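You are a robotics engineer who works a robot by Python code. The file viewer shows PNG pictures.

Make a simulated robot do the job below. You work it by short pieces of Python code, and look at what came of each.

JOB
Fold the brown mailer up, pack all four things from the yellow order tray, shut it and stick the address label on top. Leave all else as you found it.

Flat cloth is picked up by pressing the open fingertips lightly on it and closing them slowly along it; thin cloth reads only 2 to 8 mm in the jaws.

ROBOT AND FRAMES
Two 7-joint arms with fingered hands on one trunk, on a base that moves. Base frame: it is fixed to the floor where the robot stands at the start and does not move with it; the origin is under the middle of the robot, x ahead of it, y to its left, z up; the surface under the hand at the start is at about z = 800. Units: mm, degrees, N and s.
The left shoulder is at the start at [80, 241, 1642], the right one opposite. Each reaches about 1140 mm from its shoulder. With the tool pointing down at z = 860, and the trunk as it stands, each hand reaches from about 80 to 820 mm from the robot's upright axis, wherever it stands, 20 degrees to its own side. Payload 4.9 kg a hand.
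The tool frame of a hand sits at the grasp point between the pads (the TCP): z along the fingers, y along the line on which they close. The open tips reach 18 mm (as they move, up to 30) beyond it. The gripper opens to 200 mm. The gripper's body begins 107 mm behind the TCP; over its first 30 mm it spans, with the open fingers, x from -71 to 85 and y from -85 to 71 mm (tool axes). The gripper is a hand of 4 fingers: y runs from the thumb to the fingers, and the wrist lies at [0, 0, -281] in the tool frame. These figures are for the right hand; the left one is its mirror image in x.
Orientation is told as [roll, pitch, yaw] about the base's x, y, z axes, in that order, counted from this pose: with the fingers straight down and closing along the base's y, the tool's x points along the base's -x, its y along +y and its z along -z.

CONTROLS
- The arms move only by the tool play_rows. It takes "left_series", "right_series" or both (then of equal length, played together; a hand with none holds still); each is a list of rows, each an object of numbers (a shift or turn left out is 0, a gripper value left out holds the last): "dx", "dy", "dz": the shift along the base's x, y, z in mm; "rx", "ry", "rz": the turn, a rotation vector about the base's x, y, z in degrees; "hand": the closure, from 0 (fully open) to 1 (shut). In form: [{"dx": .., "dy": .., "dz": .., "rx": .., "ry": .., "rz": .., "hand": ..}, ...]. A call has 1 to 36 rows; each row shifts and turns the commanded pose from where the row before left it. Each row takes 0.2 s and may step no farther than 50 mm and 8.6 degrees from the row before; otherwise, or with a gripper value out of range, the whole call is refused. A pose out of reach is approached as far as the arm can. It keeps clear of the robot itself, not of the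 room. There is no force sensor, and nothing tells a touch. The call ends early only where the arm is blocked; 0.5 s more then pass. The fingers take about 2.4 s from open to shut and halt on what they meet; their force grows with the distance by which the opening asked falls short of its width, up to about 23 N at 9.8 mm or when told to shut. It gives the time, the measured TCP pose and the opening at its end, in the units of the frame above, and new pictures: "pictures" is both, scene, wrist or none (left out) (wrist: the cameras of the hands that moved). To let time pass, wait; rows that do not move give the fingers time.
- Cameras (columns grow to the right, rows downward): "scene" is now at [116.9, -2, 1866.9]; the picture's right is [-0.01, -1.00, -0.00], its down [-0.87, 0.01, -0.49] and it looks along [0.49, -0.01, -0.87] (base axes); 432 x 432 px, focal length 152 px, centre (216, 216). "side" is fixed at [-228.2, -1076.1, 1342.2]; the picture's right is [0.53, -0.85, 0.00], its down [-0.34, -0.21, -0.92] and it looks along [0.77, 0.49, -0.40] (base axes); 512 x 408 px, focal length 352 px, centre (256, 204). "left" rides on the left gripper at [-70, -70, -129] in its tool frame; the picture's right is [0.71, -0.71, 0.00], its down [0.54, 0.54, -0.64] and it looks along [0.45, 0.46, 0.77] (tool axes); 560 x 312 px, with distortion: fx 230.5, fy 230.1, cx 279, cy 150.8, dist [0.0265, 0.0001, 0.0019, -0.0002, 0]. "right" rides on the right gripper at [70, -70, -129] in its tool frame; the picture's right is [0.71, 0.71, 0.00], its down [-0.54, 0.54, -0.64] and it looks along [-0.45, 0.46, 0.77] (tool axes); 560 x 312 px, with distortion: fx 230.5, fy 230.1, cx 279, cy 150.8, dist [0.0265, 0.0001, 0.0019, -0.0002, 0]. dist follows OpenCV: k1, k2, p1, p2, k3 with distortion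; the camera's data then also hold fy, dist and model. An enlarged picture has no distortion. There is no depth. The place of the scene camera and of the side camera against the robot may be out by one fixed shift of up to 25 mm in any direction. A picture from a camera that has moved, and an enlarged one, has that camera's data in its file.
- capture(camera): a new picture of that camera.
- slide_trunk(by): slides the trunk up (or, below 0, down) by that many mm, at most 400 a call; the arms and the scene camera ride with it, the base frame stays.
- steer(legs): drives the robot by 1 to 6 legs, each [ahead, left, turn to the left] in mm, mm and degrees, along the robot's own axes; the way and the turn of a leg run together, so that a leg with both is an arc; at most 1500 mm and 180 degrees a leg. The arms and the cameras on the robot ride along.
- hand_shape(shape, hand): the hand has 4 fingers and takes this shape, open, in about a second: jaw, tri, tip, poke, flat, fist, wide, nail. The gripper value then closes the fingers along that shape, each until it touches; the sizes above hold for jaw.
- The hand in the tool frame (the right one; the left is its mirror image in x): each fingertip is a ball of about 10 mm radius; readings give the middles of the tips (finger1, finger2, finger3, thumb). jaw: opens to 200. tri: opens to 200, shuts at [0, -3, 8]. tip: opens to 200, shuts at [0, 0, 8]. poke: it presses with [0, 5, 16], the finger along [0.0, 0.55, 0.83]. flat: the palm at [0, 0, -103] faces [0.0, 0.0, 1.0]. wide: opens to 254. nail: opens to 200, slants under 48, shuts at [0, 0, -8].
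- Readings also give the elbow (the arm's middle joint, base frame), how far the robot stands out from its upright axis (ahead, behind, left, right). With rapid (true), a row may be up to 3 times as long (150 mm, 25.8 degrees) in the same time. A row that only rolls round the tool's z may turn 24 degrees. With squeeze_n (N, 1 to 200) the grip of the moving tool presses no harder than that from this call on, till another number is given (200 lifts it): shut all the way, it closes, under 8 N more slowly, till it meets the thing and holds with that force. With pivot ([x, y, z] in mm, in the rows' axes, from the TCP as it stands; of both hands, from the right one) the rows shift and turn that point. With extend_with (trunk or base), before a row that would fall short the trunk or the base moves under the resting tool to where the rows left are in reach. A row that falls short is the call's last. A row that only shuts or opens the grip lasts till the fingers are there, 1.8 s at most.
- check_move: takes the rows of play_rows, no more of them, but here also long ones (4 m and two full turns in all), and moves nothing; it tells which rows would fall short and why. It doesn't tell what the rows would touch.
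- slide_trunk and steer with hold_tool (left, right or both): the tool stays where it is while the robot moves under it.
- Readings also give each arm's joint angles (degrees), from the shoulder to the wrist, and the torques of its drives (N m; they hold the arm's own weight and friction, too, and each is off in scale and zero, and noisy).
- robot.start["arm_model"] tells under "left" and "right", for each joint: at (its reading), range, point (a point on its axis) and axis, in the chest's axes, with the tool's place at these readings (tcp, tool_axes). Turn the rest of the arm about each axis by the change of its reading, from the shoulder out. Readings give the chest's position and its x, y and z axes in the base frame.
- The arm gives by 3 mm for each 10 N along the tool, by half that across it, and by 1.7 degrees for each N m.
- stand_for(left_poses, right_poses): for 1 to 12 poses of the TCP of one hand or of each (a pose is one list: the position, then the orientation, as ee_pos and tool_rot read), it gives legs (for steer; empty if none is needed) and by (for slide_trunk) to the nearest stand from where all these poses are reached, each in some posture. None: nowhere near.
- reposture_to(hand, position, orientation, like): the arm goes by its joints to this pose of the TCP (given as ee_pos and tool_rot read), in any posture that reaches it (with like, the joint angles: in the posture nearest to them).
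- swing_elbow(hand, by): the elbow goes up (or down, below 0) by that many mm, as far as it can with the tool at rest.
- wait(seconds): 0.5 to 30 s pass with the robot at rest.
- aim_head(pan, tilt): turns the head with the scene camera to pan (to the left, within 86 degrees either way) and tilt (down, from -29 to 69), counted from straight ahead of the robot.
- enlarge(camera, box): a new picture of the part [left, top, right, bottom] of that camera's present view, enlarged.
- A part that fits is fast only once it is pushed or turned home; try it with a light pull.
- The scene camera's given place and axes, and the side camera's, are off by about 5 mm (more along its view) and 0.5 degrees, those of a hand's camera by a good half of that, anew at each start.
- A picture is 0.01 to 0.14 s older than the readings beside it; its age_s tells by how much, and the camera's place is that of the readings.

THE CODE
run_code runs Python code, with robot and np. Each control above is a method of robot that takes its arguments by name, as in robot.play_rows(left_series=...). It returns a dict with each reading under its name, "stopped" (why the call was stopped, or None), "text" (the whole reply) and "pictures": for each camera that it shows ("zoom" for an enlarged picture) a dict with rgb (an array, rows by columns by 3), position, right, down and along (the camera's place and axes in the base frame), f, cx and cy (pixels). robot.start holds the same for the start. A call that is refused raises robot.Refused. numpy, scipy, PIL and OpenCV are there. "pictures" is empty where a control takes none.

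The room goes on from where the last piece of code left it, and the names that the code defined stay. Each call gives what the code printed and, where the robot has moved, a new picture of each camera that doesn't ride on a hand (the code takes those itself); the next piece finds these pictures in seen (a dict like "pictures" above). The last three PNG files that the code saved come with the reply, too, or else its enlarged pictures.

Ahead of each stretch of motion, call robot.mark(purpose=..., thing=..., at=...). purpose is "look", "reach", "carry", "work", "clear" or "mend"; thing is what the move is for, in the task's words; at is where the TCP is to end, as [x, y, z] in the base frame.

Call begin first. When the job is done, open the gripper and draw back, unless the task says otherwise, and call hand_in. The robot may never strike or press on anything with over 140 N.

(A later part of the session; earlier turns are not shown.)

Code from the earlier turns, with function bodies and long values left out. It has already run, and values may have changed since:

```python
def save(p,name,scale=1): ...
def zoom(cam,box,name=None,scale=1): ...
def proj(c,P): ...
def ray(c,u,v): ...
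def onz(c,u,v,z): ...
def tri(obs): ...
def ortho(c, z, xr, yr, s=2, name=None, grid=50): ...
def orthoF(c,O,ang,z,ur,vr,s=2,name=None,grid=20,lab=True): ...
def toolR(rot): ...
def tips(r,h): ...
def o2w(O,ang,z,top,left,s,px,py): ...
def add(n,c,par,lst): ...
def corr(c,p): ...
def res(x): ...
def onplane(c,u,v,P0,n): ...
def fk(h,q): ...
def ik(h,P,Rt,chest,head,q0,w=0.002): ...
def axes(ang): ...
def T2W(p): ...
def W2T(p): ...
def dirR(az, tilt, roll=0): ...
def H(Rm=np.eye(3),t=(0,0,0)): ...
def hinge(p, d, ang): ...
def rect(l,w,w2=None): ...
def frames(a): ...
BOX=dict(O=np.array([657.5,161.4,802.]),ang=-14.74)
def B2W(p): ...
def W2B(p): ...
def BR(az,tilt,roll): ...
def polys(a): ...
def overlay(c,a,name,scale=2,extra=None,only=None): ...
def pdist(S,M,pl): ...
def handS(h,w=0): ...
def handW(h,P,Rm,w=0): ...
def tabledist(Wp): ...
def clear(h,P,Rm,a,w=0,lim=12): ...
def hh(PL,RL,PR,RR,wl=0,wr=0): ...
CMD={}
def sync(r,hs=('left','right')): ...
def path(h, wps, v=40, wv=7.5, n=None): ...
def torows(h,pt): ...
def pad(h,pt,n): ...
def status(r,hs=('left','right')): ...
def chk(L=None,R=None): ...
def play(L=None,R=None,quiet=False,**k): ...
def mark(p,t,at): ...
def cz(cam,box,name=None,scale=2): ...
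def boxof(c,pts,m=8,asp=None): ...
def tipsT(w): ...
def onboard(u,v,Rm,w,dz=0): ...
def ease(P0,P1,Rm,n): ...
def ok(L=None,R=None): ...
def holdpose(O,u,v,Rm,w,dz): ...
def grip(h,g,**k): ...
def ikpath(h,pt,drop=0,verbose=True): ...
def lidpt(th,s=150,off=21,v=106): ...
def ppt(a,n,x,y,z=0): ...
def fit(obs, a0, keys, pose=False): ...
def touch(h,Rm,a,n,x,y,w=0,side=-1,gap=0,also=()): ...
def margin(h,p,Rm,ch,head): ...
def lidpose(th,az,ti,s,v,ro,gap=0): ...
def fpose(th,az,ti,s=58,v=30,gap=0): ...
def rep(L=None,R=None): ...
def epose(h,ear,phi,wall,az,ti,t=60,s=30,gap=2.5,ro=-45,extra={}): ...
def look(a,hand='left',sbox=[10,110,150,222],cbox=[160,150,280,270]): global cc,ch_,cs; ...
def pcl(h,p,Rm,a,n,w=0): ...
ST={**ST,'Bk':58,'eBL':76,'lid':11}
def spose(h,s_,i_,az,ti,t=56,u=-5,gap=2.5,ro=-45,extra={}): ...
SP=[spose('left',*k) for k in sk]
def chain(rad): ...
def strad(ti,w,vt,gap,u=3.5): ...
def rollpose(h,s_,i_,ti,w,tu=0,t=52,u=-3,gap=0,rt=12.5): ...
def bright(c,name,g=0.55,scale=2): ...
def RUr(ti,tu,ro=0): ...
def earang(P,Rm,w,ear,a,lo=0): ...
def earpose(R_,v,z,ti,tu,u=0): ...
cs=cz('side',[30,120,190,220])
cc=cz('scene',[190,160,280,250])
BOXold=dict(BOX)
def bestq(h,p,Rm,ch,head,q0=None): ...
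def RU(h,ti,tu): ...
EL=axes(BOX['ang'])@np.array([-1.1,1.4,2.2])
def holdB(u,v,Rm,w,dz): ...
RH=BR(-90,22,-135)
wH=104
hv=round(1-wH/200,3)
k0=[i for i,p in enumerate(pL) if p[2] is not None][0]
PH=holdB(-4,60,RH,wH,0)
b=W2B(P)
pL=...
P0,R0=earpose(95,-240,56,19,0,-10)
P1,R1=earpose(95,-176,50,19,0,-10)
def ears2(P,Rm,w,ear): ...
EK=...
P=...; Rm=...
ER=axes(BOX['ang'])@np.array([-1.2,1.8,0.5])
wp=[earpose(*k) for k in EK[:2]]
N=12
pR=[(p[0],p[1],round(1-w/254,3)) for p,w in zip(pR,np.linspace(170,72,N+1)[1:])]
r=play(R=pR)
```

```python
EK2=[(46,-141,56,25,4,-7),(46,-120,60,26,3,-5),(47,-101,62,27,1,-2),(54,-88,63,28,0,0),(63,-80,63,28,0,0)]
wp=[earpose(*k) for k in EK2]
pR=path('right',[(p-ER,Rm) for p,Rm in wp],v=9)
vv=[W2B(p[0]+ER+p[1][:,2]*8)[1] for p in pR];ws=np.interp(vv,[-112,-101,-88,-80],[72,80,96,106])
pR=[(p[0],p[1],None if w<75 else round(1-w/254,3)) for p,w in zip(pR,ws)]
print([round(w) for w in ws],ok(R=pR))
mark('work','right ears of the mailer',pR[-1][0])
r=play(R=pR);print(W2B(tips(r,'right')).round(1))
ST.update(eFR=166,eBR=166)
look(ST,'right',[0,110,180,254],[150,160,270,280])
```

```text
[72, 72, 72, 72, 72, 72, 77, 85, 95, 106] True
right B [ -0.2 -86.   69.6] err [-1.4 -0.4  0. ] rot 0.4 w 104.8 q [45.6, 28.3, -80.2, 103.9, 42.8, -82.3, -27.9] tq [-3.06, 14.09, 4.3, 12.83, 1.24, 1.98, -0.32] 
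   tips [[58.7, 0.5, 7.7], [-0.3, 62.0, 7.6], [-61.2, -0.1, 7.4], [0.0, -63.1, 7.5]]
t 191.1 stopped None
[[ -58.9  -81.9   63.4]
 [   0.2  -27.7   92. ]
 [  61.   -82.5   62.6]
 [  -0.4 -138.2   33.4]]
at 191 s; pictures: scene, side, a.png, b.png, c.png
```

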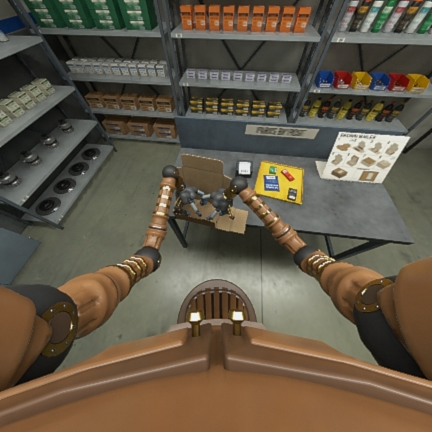

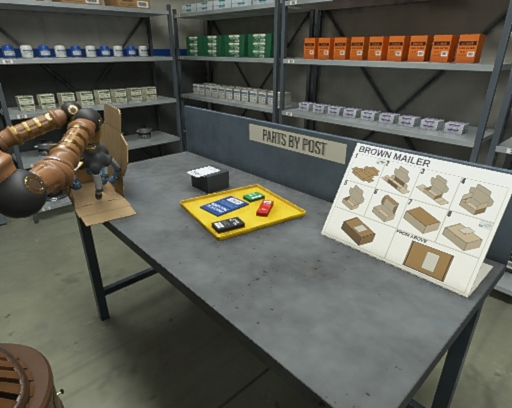

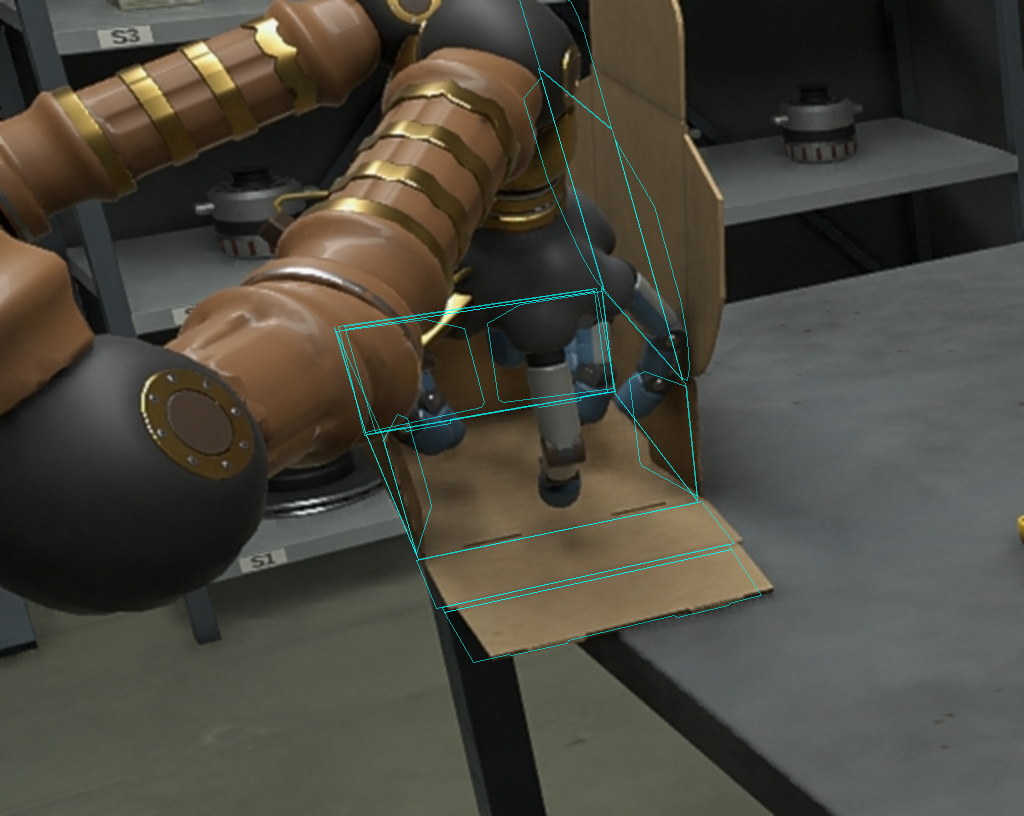

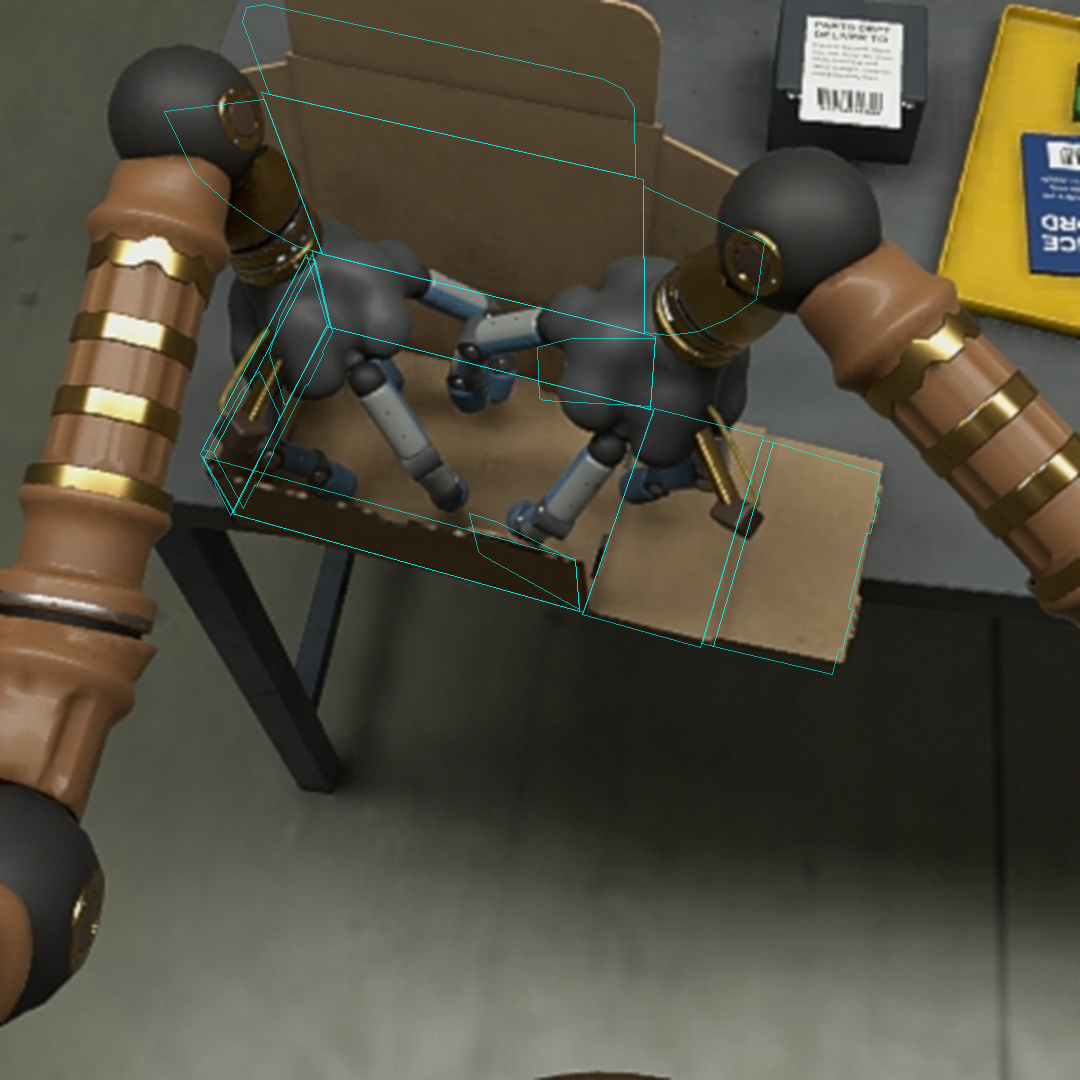

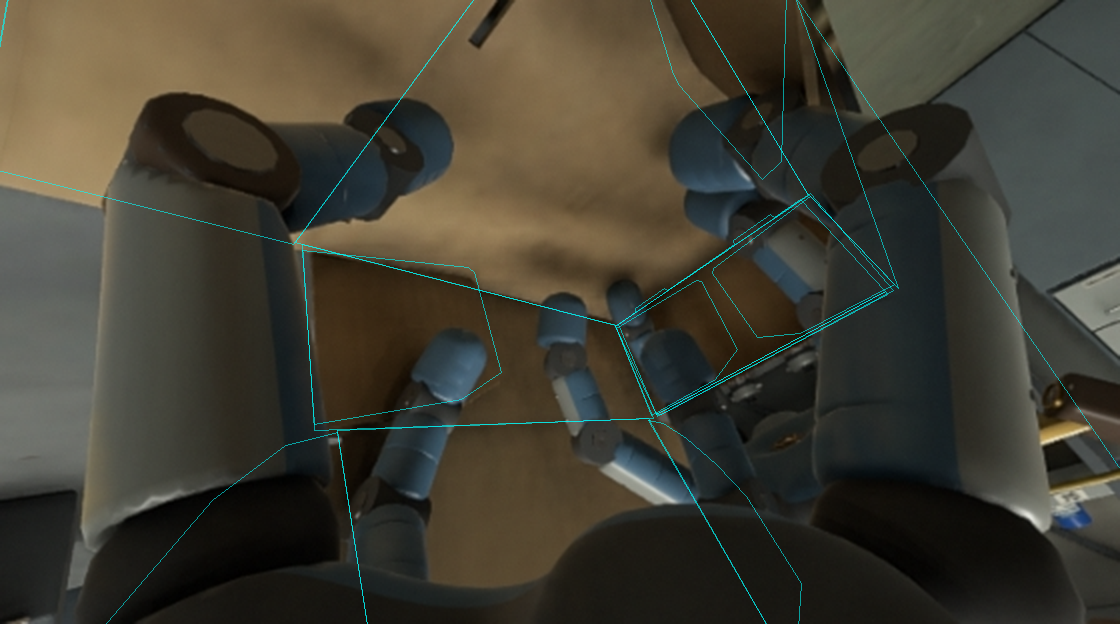

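```python
cs_,cc_=cs,cc
obs=[(cs,2,(463,545),'base',(-64,-124.5,1.5)),(cs,2,(521,535),'base',(-28,-124.5,1.5)),(cs,2,(613,514),'base',(28,-124.5,1.5)),(cs,2,(665,503),'base',(64,-124.5,1.5)),(cc,2.5,(883,464),'iR',(80,81)),(cc,2.5,(843,662),'iR',(80,-81)),(cs,2,(774,590),'iR',(80,81)),(cs,2,(492,656),'iR',(80,-81)),(cc,2.5,(203,456),'F',(84,-128)),(cc,2.5,(233,515),'base',(-86.5,131))]
a=fit(obs,ST,['F'],pose=True);ST.update(eFR=86,eBR=86,lid=2)
print([ (axes(BOXold['ang']).T@e[1][:,2]).round(2) for e in SP])
skR=[(0,0,72,95,-48,56,6),(25,6,76,86,-38,54,2.5),(50,8,84,76,-15,54,2.5)]
SR=[spose('right',s_,i_,az,ti,t=t,u=u,gap=g,ro=-135) for s_,i_,az,ti,u,t,g in skR]
for e in SR: print(W2B(e[0]).round(),clear('right',e[0],e[1],e[2],0,lim=25))
Pc,Rc=CMD['right'];b=W2B(Pc+ER)
Rmid=BR(80,58,-30)
wp=[(B2W(b+[-1,-50,1])-ER,Rc,None,14),(B2W(b+[-3,-100,6])-ER,Rc,None,20),(B2W(np.array([-30,-285,80.])),BR(85,42,-14),1.0,30),(B2W(np.array([-58,-345,38.])),BR(76,68,-42),1.0,28),(B2W(np.array([-64,-345,-35.])),BR(72,90,-60),1.0,25),(B2W(np.array([-58,-322,-66.])),SR[0][1],1.0,22),(SR[0][0],SR[0][1],1.0,18)]
pR=path('right',wp,wv=7.5);k0=[i for i,p in enumerate(pR) if p[2] is not None][0]
for i,(p,Rm,hd) in enumerate(pR): print(W2B(p).round(),clear('right',p,Rm,ST,float(np.clip(105-max(i-k0,0)*16,0,105)),lim=15))
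print(ok(R=pR));ikpath('right',pR[6::2])
```

```text
{'F': 88.7} res [0.4 1.8 0.2 2.2 1.7 3.2 1.2 2.6 2.5 1.4] ('T', array([-111.1,  -16.7,  802. ]), np.float64(-8.66))
[array([-0.25, -0.96, -0.1 ]), array([-0.25, -0.96, -0.1 ]), array([-0.25, -0.95, -0.17]), array([-0.24, -0.93, -0.28]), array([-0.23, -0.9 , -0.37]), array([-0.2 , -0.79, -0.57]), array([-0.18, -0.68, -0.71])]
[ -48. -278.  -48.] iR/tip:19 iR/fing:6 table/1:7
[ -38. -276.   37.] iR/tip:7 iR/fing:3 table/1:-5
[ -15. -239.  101.] iR/tip:3 iR/fing:4
[ -2. -96.  70.] F/tip:7 F/fing:2 Bk/tip:12 Bk/fing:7 lid/tip:13 lid/fing:-9 dR/fing:-10 eBR/tip:6 eBR/fing:9 eFR/tip:3 eFR/fing:12
[  -3. -110.   70.] F/tip:7 F/fing:2 Bk/tip:12 Bk/fing:7 lid/tip:13 lid/fing:2 dR/tip:14 dR/fing:-10 eBR/tip:2 eBR/fing:-2 eFR/tip:5 eFR/fing:1
[  -3. -124.   70.] F/tip:6 F/fing:3 Bk/tip:13 Bk/fing:10 lid/fing:13 dR/tip:14 dR/fing:-9 eBR/tip:-12 eBR/fing:-5 eFR/tip:-10 eFR/fing:-7
[  -3. -140.   71.] F/tip:11 F/fing:11 dR/fing:-9 eBR/tip:-3 eBR/fing:8 eFR/tip:-6 eFR/fing:6
[  -4. -159.   73.] dR/fing:-2 eBR/tip:15 eFR/tip:12
[  -5. -179.   75.] dR/fing:14
[  -8. -205.   77.] 
[ -16. -237.   78.] 
[ -24. -267.   80.] 
[ -31. -289.   80.] 
[ -38. -306.   76.] 
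[ -45. -321.   69.] 
[ -51. -334.   59.] 
[ -56. -342.   47.] 
[ -59. -345.   34.] 
[ -61. -346.   17.] 
[ -63. -346.   -5.] 
[ -64. -345.  -27.] 
[ -63. -341.  -48.] 
[ -59. -325.  -65.] 
[ -55. -311.  -66.] 
[ -52. -295.  -61.] table/1:13
[ -48. -278.  -48.] iR/fing:6 table/1:7
True
[  -8. -205.   77.] [ 74.  28. -95. 112.  49. -83. -36.] 0.0
[ -24. -267.   80.] [  95.   31. -108.  116.   58.  -76.  -39.] 0.0
[ -38. -306.   76.] [ 104.   41. -118.  116.   72.  -60.  -39.] 0.0
[ -51. -334.   59.] [ 104.   52. -128.  111.   97.  -38.  -50.] 0.0
[ -59. -345.   34.] [ 104.   54. -136.  103.  132.  -30.  -77.] 0.0
[ -63. -346.   -5.] [ 104.   47. -139.   88.  158.  -42.  -98.] 0.0
[ -63. -341.  -48.] [ 104.   36. -135.   70.  161.  -59. -101.] 2.1
[ -55. -311.  -66.] [ 100.   30. -131.   61.  161.  -63. -101.] 0.0
[ -48. -278.  -48.] [ 100.   30. -132.   66.  161.  -58. -100.] 0.0
at 191 s; pictures: scene, side
```

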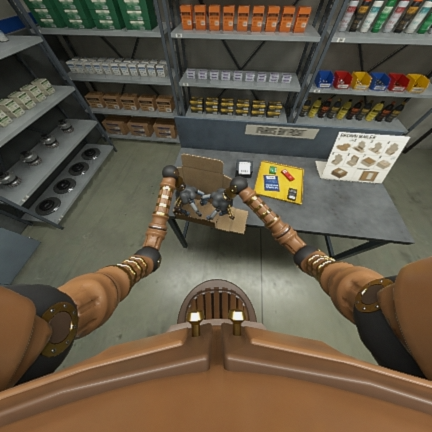

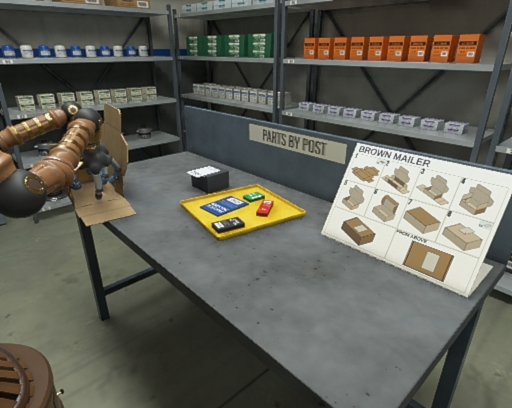

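```python
skR=[(0,0,58,95,-52,56,6),(18,5,58,93,-52,56,2.5),(38,7,66,86,-45,55,2.5),(55,8,80,76,-20,54,2.5),(72,10,88,68,-3,53,2.5)]
SR=[spose('right',s_,i_,az,ti,t=t,u=u,gap=g,ro=-135) for s_,i_,az,ti,u,t,g in skR]
for e in SR: print(W2B(e[0]).round(),clear('right',e[0],e[1],e[2],0,lim=30))
pp=[(e[0],e[1]) for e in SR];c0=CMD['right'];CMD['right']=list(pp[0]);pu=path('right',pp[1:],v=16);CMD['right']=c0
print('table on the lift',[round(float((tabledist(handW('right',p,Rm,0)[:,:3])-handW('right',p,Rm,0)[:,3]).min())) for p,Rm,_ in pu])
wp=[(B2W(b+[-1,-50,1])-ER,Rc,None,14),(B2W(b+[-3,-100,6])-ER,Rc,None,20),(B2W(np.array([-40,-272,78.])),BR(80,43,-18),1.0,30),(B2W(np.array([-85,-330,35.])),BR(66,68,-50),1.0,28),(B2W(np.array([-88,-334,-30.])),BR(59,88,-72),1.0,25),(B2W(np.array([-72,-311,-60.])),SR[0][1],1.0,22),(SR[0][0],SR[0][1],1.0,18)]
pR=path('right',wp,wv=8.2);k0=[i for i,p in enumerate(pR) if p[2] is not None][0]
for i,(p,Rm,hd) in enumerate(pR):
    if i>5: print(W2B(p).round(),clear('right',p,Rm,ST,float(np.clip(105-max(i-k0,0)*16,0,105)),lim=22))
print(len(pR),ok(R=pR),ok(R=pR+pu));ikpath('right',pR[6::3]+pu[::3])
```

```text
[ -52. -278.  -44.] iR/tip:15 iR/fing:6 table/0:16
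[ -52. -283.   16.] iR/tip:7 iR/fing:3 table/1:17
[ -45. -262.   73.] iR/tip:4 iR/fing:3
[ -20. -230.  110.] iR/tip:3 iR/fing:5
[  -3. -190.  134.] iR/tip:3 iR/fing:11
table on the lift [16, 16, 16, 17, 19, 19, 24, 32, 42, 54, 66, 77, 87, 97, 106]
[ -10. -203.   76.] 
[ -21. -233.   77.] 
[ -34. -261.   78.] 
[ -45. -280.   77.] 
[ -57. -296.   72.] 
[ -69. -311.   63.] 
[ -78. -322.   51.] 
[ -84. -329.   39.] 
[ -86. -331.   24.] iR/tip:17
[ -87. -333.    4.] iR/tip:12
[ -88. -334.  -17.] iR/tip:13
[ -87. -333.  -36.] 
[ -78. -320.  -55.] 
[ -69. -306.  -60.] 
[ -60. -292.  -57.] iR/fing:21
[ -52. -278.  -44.] iR/tip:15 iR/fing:6 table/0:16
22 True True
[ -10. -203.   76.] [ 75.  28. -97. 113.  48. -82. -35.] 0.0
[ -45. -280.   77.] [ 104.   39. -121.  120.   61.  -60.  -31.] 0.0
[ -78. -322.   51.] [ 104.   58. -140.  116.   93.  -17.  -43.] 0.0
[ -87. -333.    4.] [ 104.   53. -144.   99.  161.  -25. -101.] 24.5
[ -78. -320.  -55.] [ 104.   30. -133.   62.  161.  -64. -104.] 41.7
[ -52. -278.  -44.] [ 104.   26. -132.   64.  161.  -59. -103.] 32.6
[ -52. -281.  -29.] [ 104.   30. -133.   70.  161.  -55. -101.] 36.1
[ -52. -283.   16.] [ 104.   39. -137.   86.  161.  -41.  -95.] 40.9
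[ -48. -269.   59.] [ 104.   45. -139.   99.  161.  -28.  -91.] 17.7
[ -33. -247.   94.] [  94.   52. -135.  105.  161.  -21.  -84.] 0.0
[ -13. -216.  120.] [  76.   63. -130.  106.  161.  -17.  -73.] 0.0
at 191 s; pictures: scene, side
```

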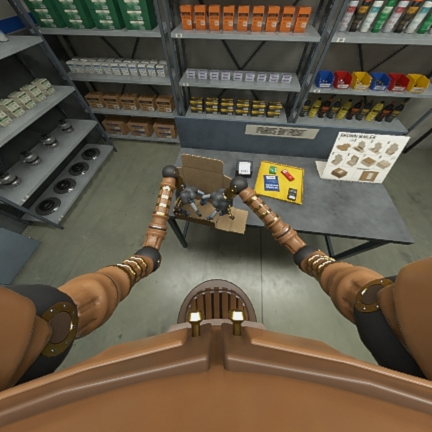

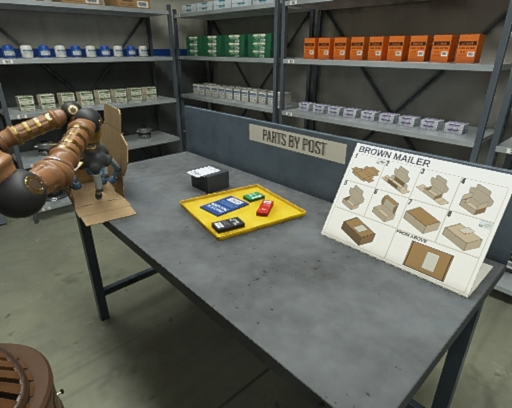

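```python
mark('reach','right side wall of the mailer',pR[-1][0])
r=play(R=pR);print(r['right_elbow'])
look(ST,'right',[0,110,180,254],[150,160,270,280])
```

```text
right B [ -53.2 -276.6  -45.9] err [-1.2  1.4 -1.6] rot 0.3 w 0.0 q [77.3, -20.9, -26.9, 74.9, 84.5, -90.1, -78.7] tq [-0.47, -3.64, -5.27, 9.11, 2.3, -1.12, -0.12] 
   tips [[14.8, 0.6, 9.3], [0.5, 11.1, 10.0], [-11.4, 0.6, 10.5], [0.0, -9.8, 9.9]]
t 198.0 stopped None
[-46.3, 28.6, 994.9]
at 198 s; pictures: scene, side, a.png, b.png, c.png
```

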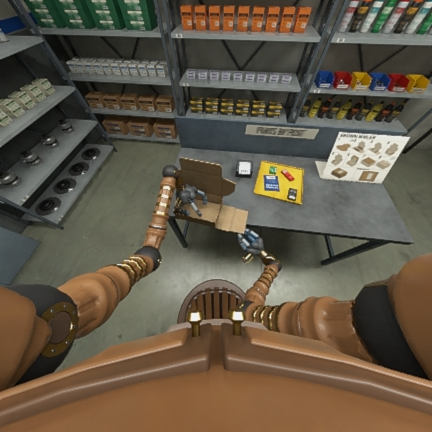

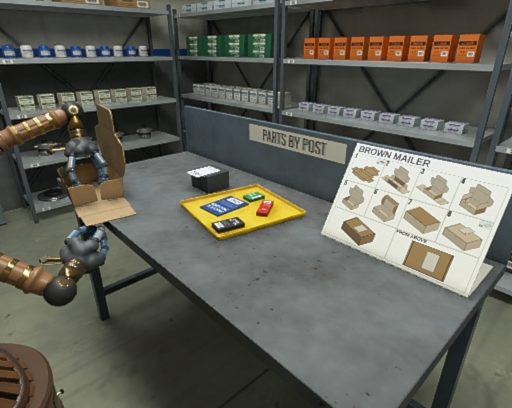

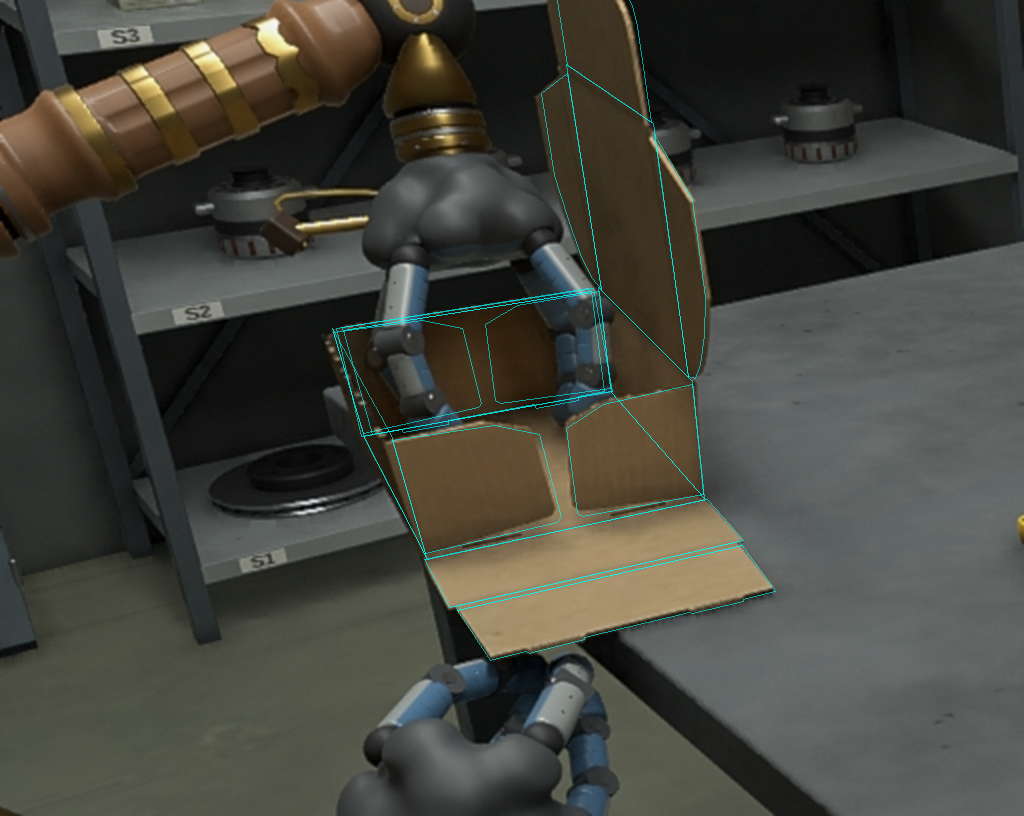

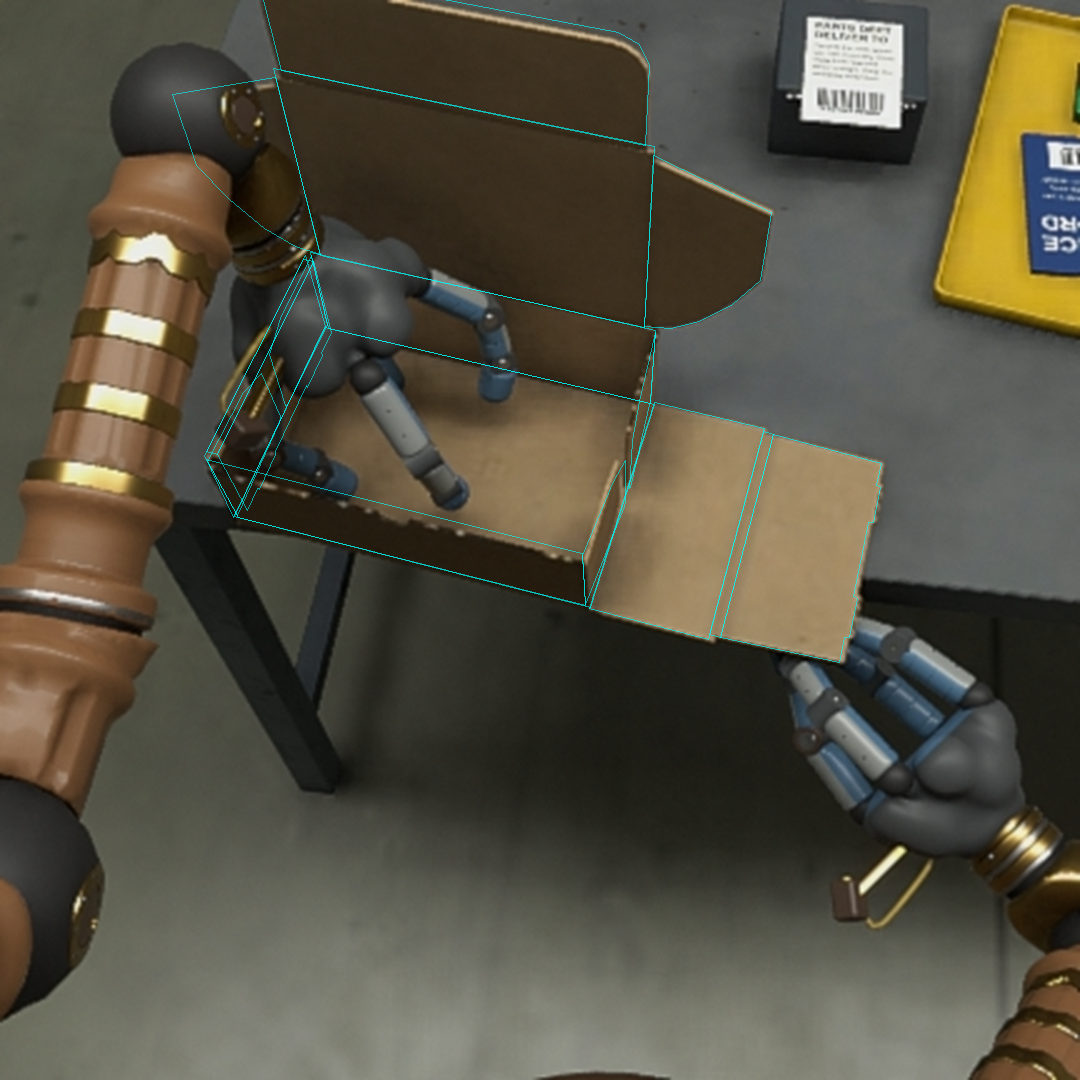

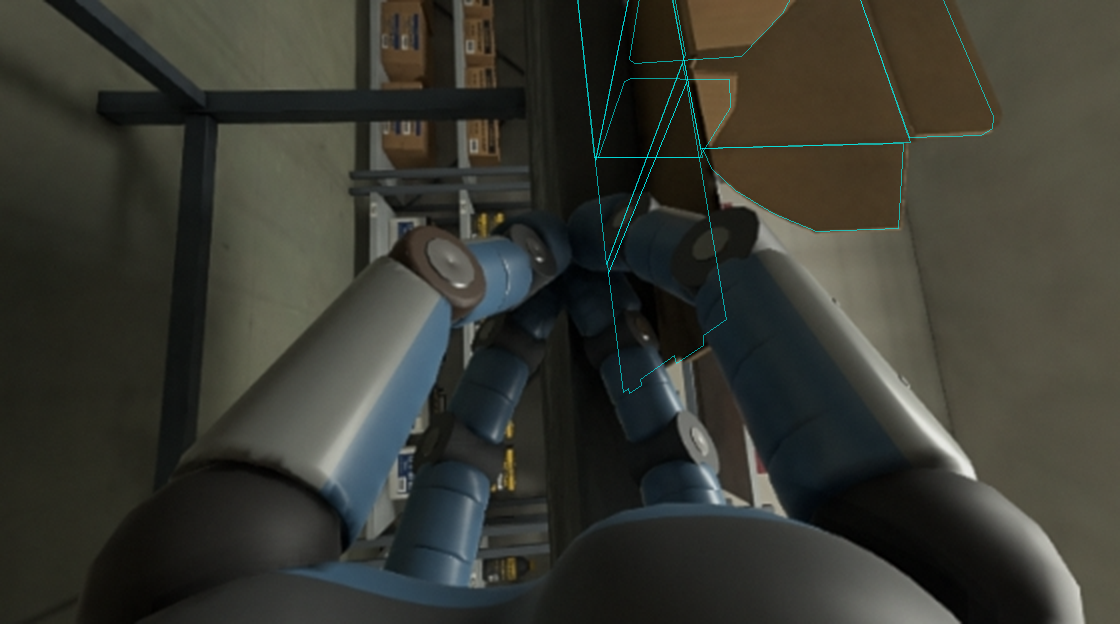

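```python
ST.update(eFR=89,eBR=88,F=87)
def elb(r,h):
    x,y,hd=r['robot x, y, heading'];return (axes(hd).T@(np.array(r[h+'_elbow'])-[x,y,0])).round()
ER=axes(BOX['ang'])@np.array([-1.2,1.4,-1.0])
pR=path('right',[(e[0]-ER,e[1]) for e in SR[1:3]],v=15)
print(ok(R=pR))
mark('work','right side wall of the mailer',pR[-1][0])
r=play(R=pR);print(elb(r,'right'));status(r,['left'])
ST.update(sR=38,iR=7)
look(ST,'right',[0,110,180,254],[150,160,270,280])
```

```text
True
right B [ -44.4 -263.5   73.1] err [-0.6  0.1 -0.8] rot 0.2 w 0.0 q [71.0, -25.4, -27.5, 103.0, 73.8, -92.3, -54.8] tq [-0.79, -3.61, -6.58, 11.68, 2.87, -0.31, -0.15] 
   tips [[11.0, 0.9, 8.5], [1.1, 8.3, 9.1], [-9.3, 1.3, 9.9], [-0.3, -8.3, 8.6]]
t 200.3 stopped None
[  47.  -88. 1005.]
left B [-2.9 23.6 35.9] err [0.8 2.  8.3] rot 1.7 w 103.6 q [15.9, 21.4, -24.9, 87.2, 30.5, -108.3, -46.6] tq [1.9, 9.71, 2.1, 4.12, -1.13, 0.27, 0.28] 
   tips [[-62.3, -0.3, 8.1], [-0.4, 60.8, 9.3], [62.1, -0.6, 7.5], [-0.3, -61.0, 8.0]]
t 200.3 stopped None
at 200 s; pictures: scene, side, a.png, b.png, c.png
```

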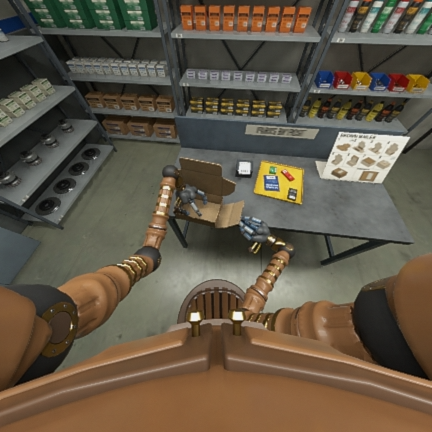

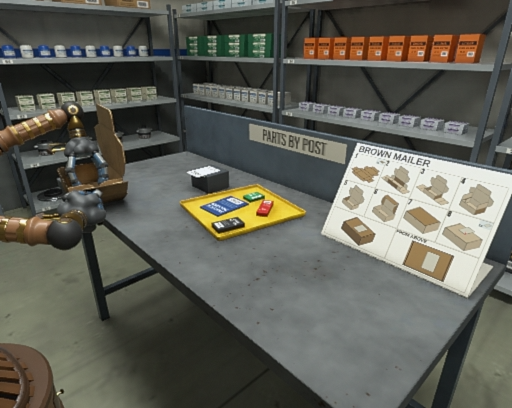

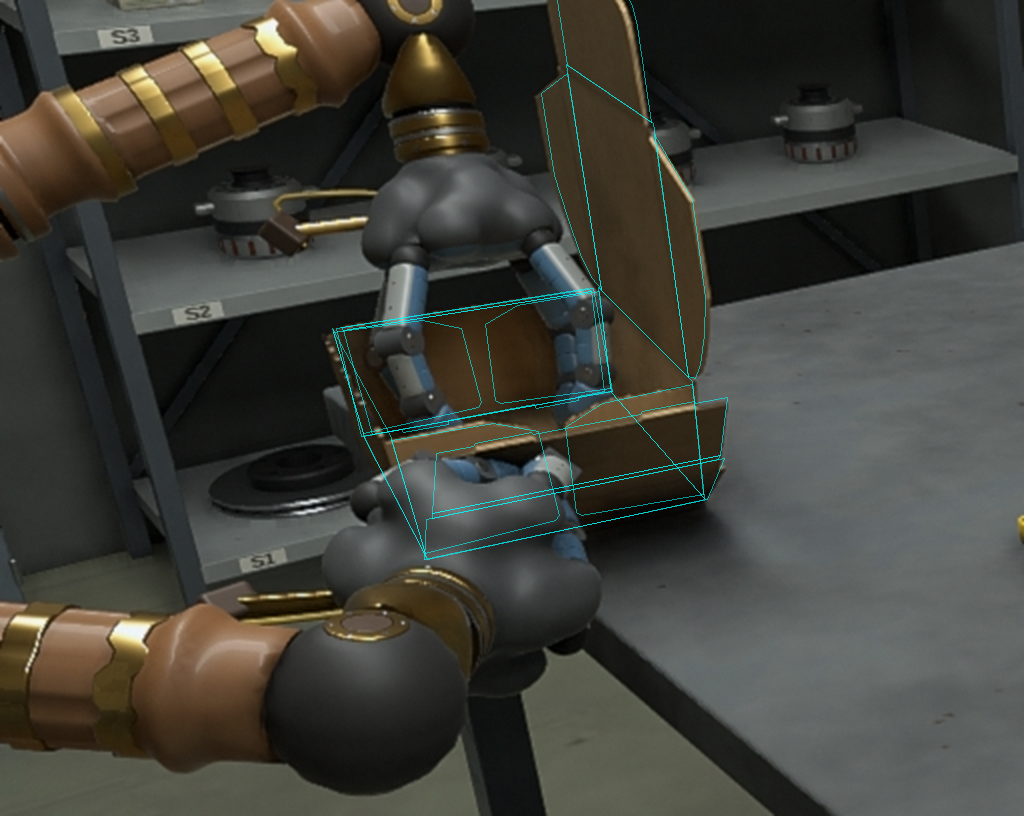

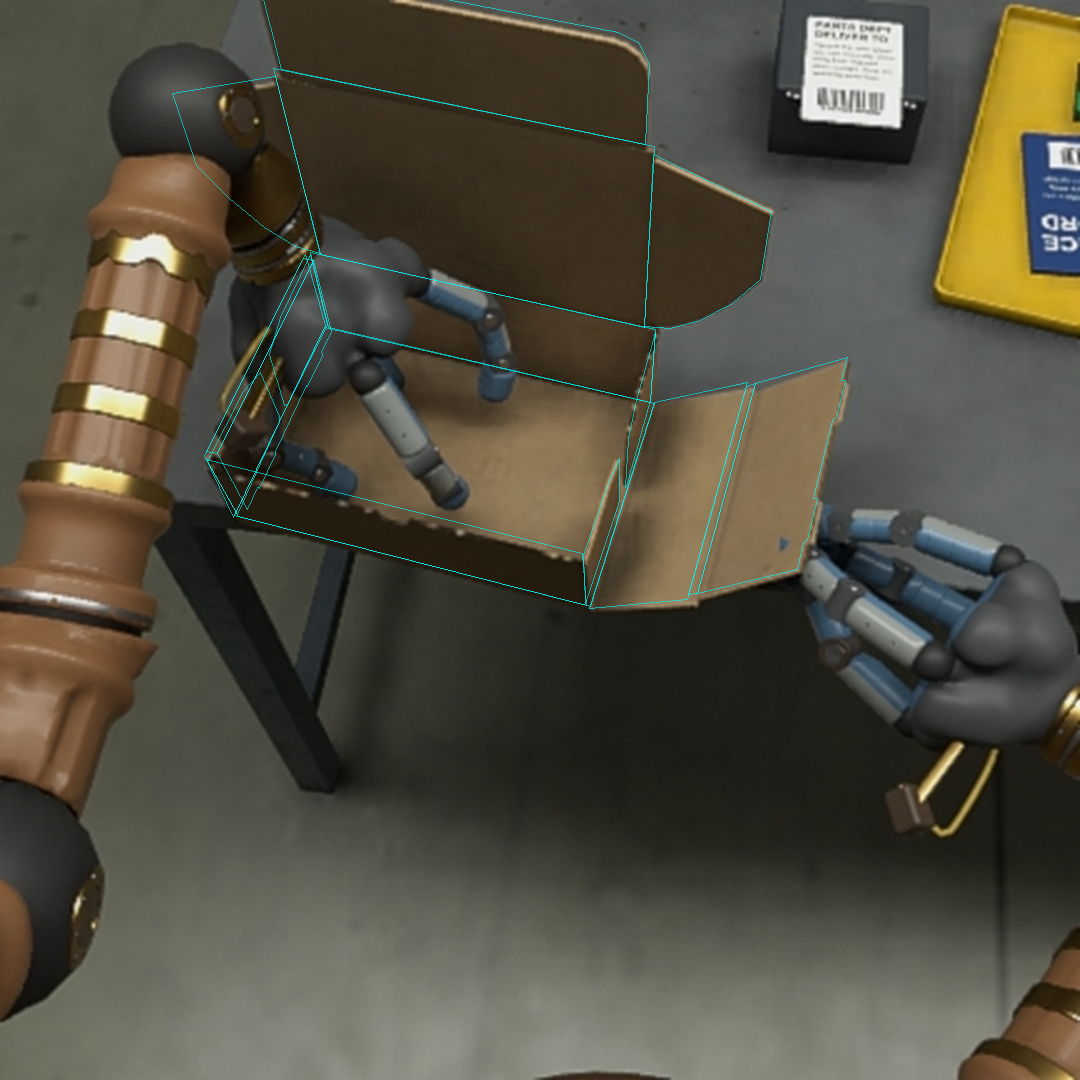

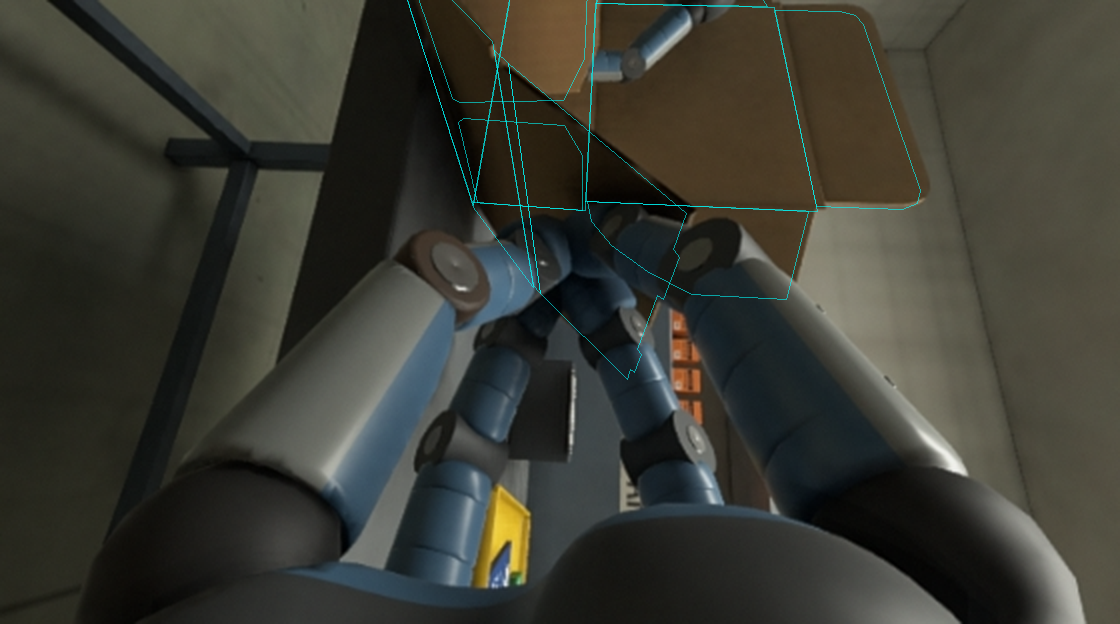

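```python
KSR=[(78,9,64,20,0,52,0),(89,14,57,45,3,52,2),(90,35,46,70,6,52,3),(90,60,33,86,9,51,3),(90,85,21,90,12,50,3),(90,110,11,92,14,48,3),(90,130,5,92,15,48,3),(90,145,2,72,15,50,2),(90,160,0,55,15,49,1),(90,172,0,41,15,47,0)]
RPR=[rollpose('right',*k) for k in KSR]
for k,e in zip(KSR,RPR): print(k[:4],W2B(e[0]).round(),clear('right',e[0],e[1],{**e[2],'eFR':90,'eBR':90},k[3],lim=12),'| hh',round(hh(*CMD['left'],e[0],e[1],wH,k[3])),'left-iR',round(pcl('left',*CMD['left'],e[2],'iR',wH)))
pR=path('right',[(SR[3][0]-ER,SR[3][1])]+[(e[0]-ER,e[1],round(1-k[3]/254,3)) for k,e in zip(KSR[:4],RPR[:4])],v=17,wv=6.5)
print(len(pR),ok(R=pR));ikpath('right',pR[::3]+[e[:2] for e in RPR[4::2]])
```

```text
(78, 9, 64, 20) [   0. -179.  130.] iR/tip:2 | hh 135 left-iR 116
(89, 14, 57, 45) [   3. -153.  128.] iR/tip:3 | hh 104 left-iR 93
(90, 35, 46, 70) [   5. -140.  124.] iR/tip:2 | hh 82 left-iR 68
(90, 60, 33, 86) [   5. -128.  117.] iR/tip:3 | hh 60 left-iR 32
(90, 85, 21, 90) [   4. -117.  107.] eFR/tip:11 sR/tip:8 tR/tip:8 iR/tip:2 | hh 42 left-iR 10
(90, 110, 11, 92) [   3. -112.   92.] eBR/tip:11 eFR/tip:10 sR/tip:7 tR/tip:7 iR/tip:3 | hh 29 left-iR 13
(90, 130, 5, 92) [   2. -113.   75.] sR/tip:9 tR/tip:11 iR/tip:2 | hh 17 left-iR 26
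(90, 145, 2, 72) [   0. -112.   60.] F/fing:11 eBR/tip:5 eFR/tip:5 sR/tip:2 sR/fing:9 tR/tip:8 tR/fing:10 iR/tip:2 | hh 14 left-iR 45
(90, 160, 0, 55) [  -1. -118.   50.] F/fing:11 eBR/tip:5 eFR/tip:5 sR/tip:2 sR/fing:9 tR/fing:10 iR/tip:2 | hh 22 left-iR 67
(90, 172, 0, 41) [  -2. -123.   45.] eBR/tip:5 eFR/tip:5 sR/tip:2 sR/fing:11 iR/tip:3 | hh 31 left-iR 81
13 True
[ -36. -256.   86.] [ 70. -22. -31. 104.  72. -92. -51.] 0.0
[ -15. -226.  114.] [ 65. -12. -39. 106.  67. -93. -39.] 0.0
[   1. -184.  131.] [ 58.  -1. -47. 106.  63. -91. -28.] 0.0
[   5. -146.  127.] [ 52.   3. -53. 111.  48. -89. -19.] 0.0
[   6. -130.  118.] [ 44.   9. -58. 114.  31. -92.  -6.] 0.0
[   4. -117.  107.] [ 36.  15. -62. 113.  20. -96.   3.] 0.0
[   2. -113.   75.] [  26.   21.  -65.  106.   10. -102.   13.] 0.0
[  -1. -118.   50.] [  24.   22.  -66.  102.    7. -103.   15.] 0.0
at 200 s; pictures: scene, side
```

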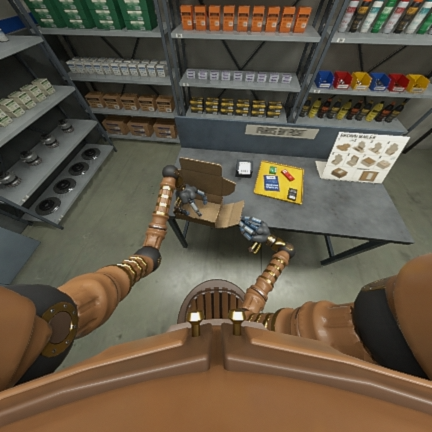

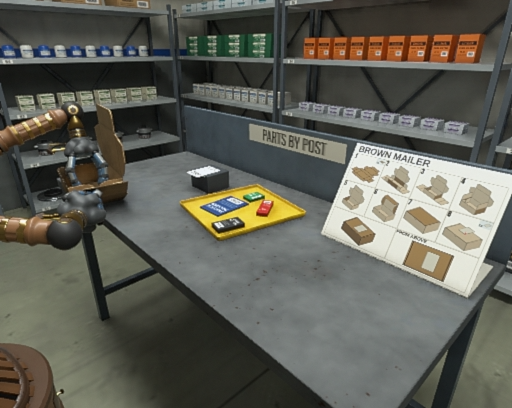

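```python
mark('work','right inner wall of the mailer',pR[-1][0])
r=play(R=pR);print(elb(r,'right'))
ST.update(sR=90,iR=60,eFR=90,eBR=90)
look(ST,'left',[0,110,180,254],[150,160,270,280])
```

```text
right B [   5.9 -129.3  118.7] err [-0.5  0.2  0.8] rot 0.2 w 89.7 q [47.5, 9.6, -62.4, 115.2, 31.1, -91.8, -5.4] tq [-1.97, 8.49, -1.3, 11.66, 1.44, 0.91, -0.2] 
   tips [[62.0, 0.2, 6.8], [-0.6, 53.2, 8.1], [-53.0, -0.1, 8.1], [-0.3, -52.8, 7.5]]
t 203.4 stopped None
[ 171. -290.  989.]
at 203 s; pictures: scene, side, a.png, b.png, c.png
```

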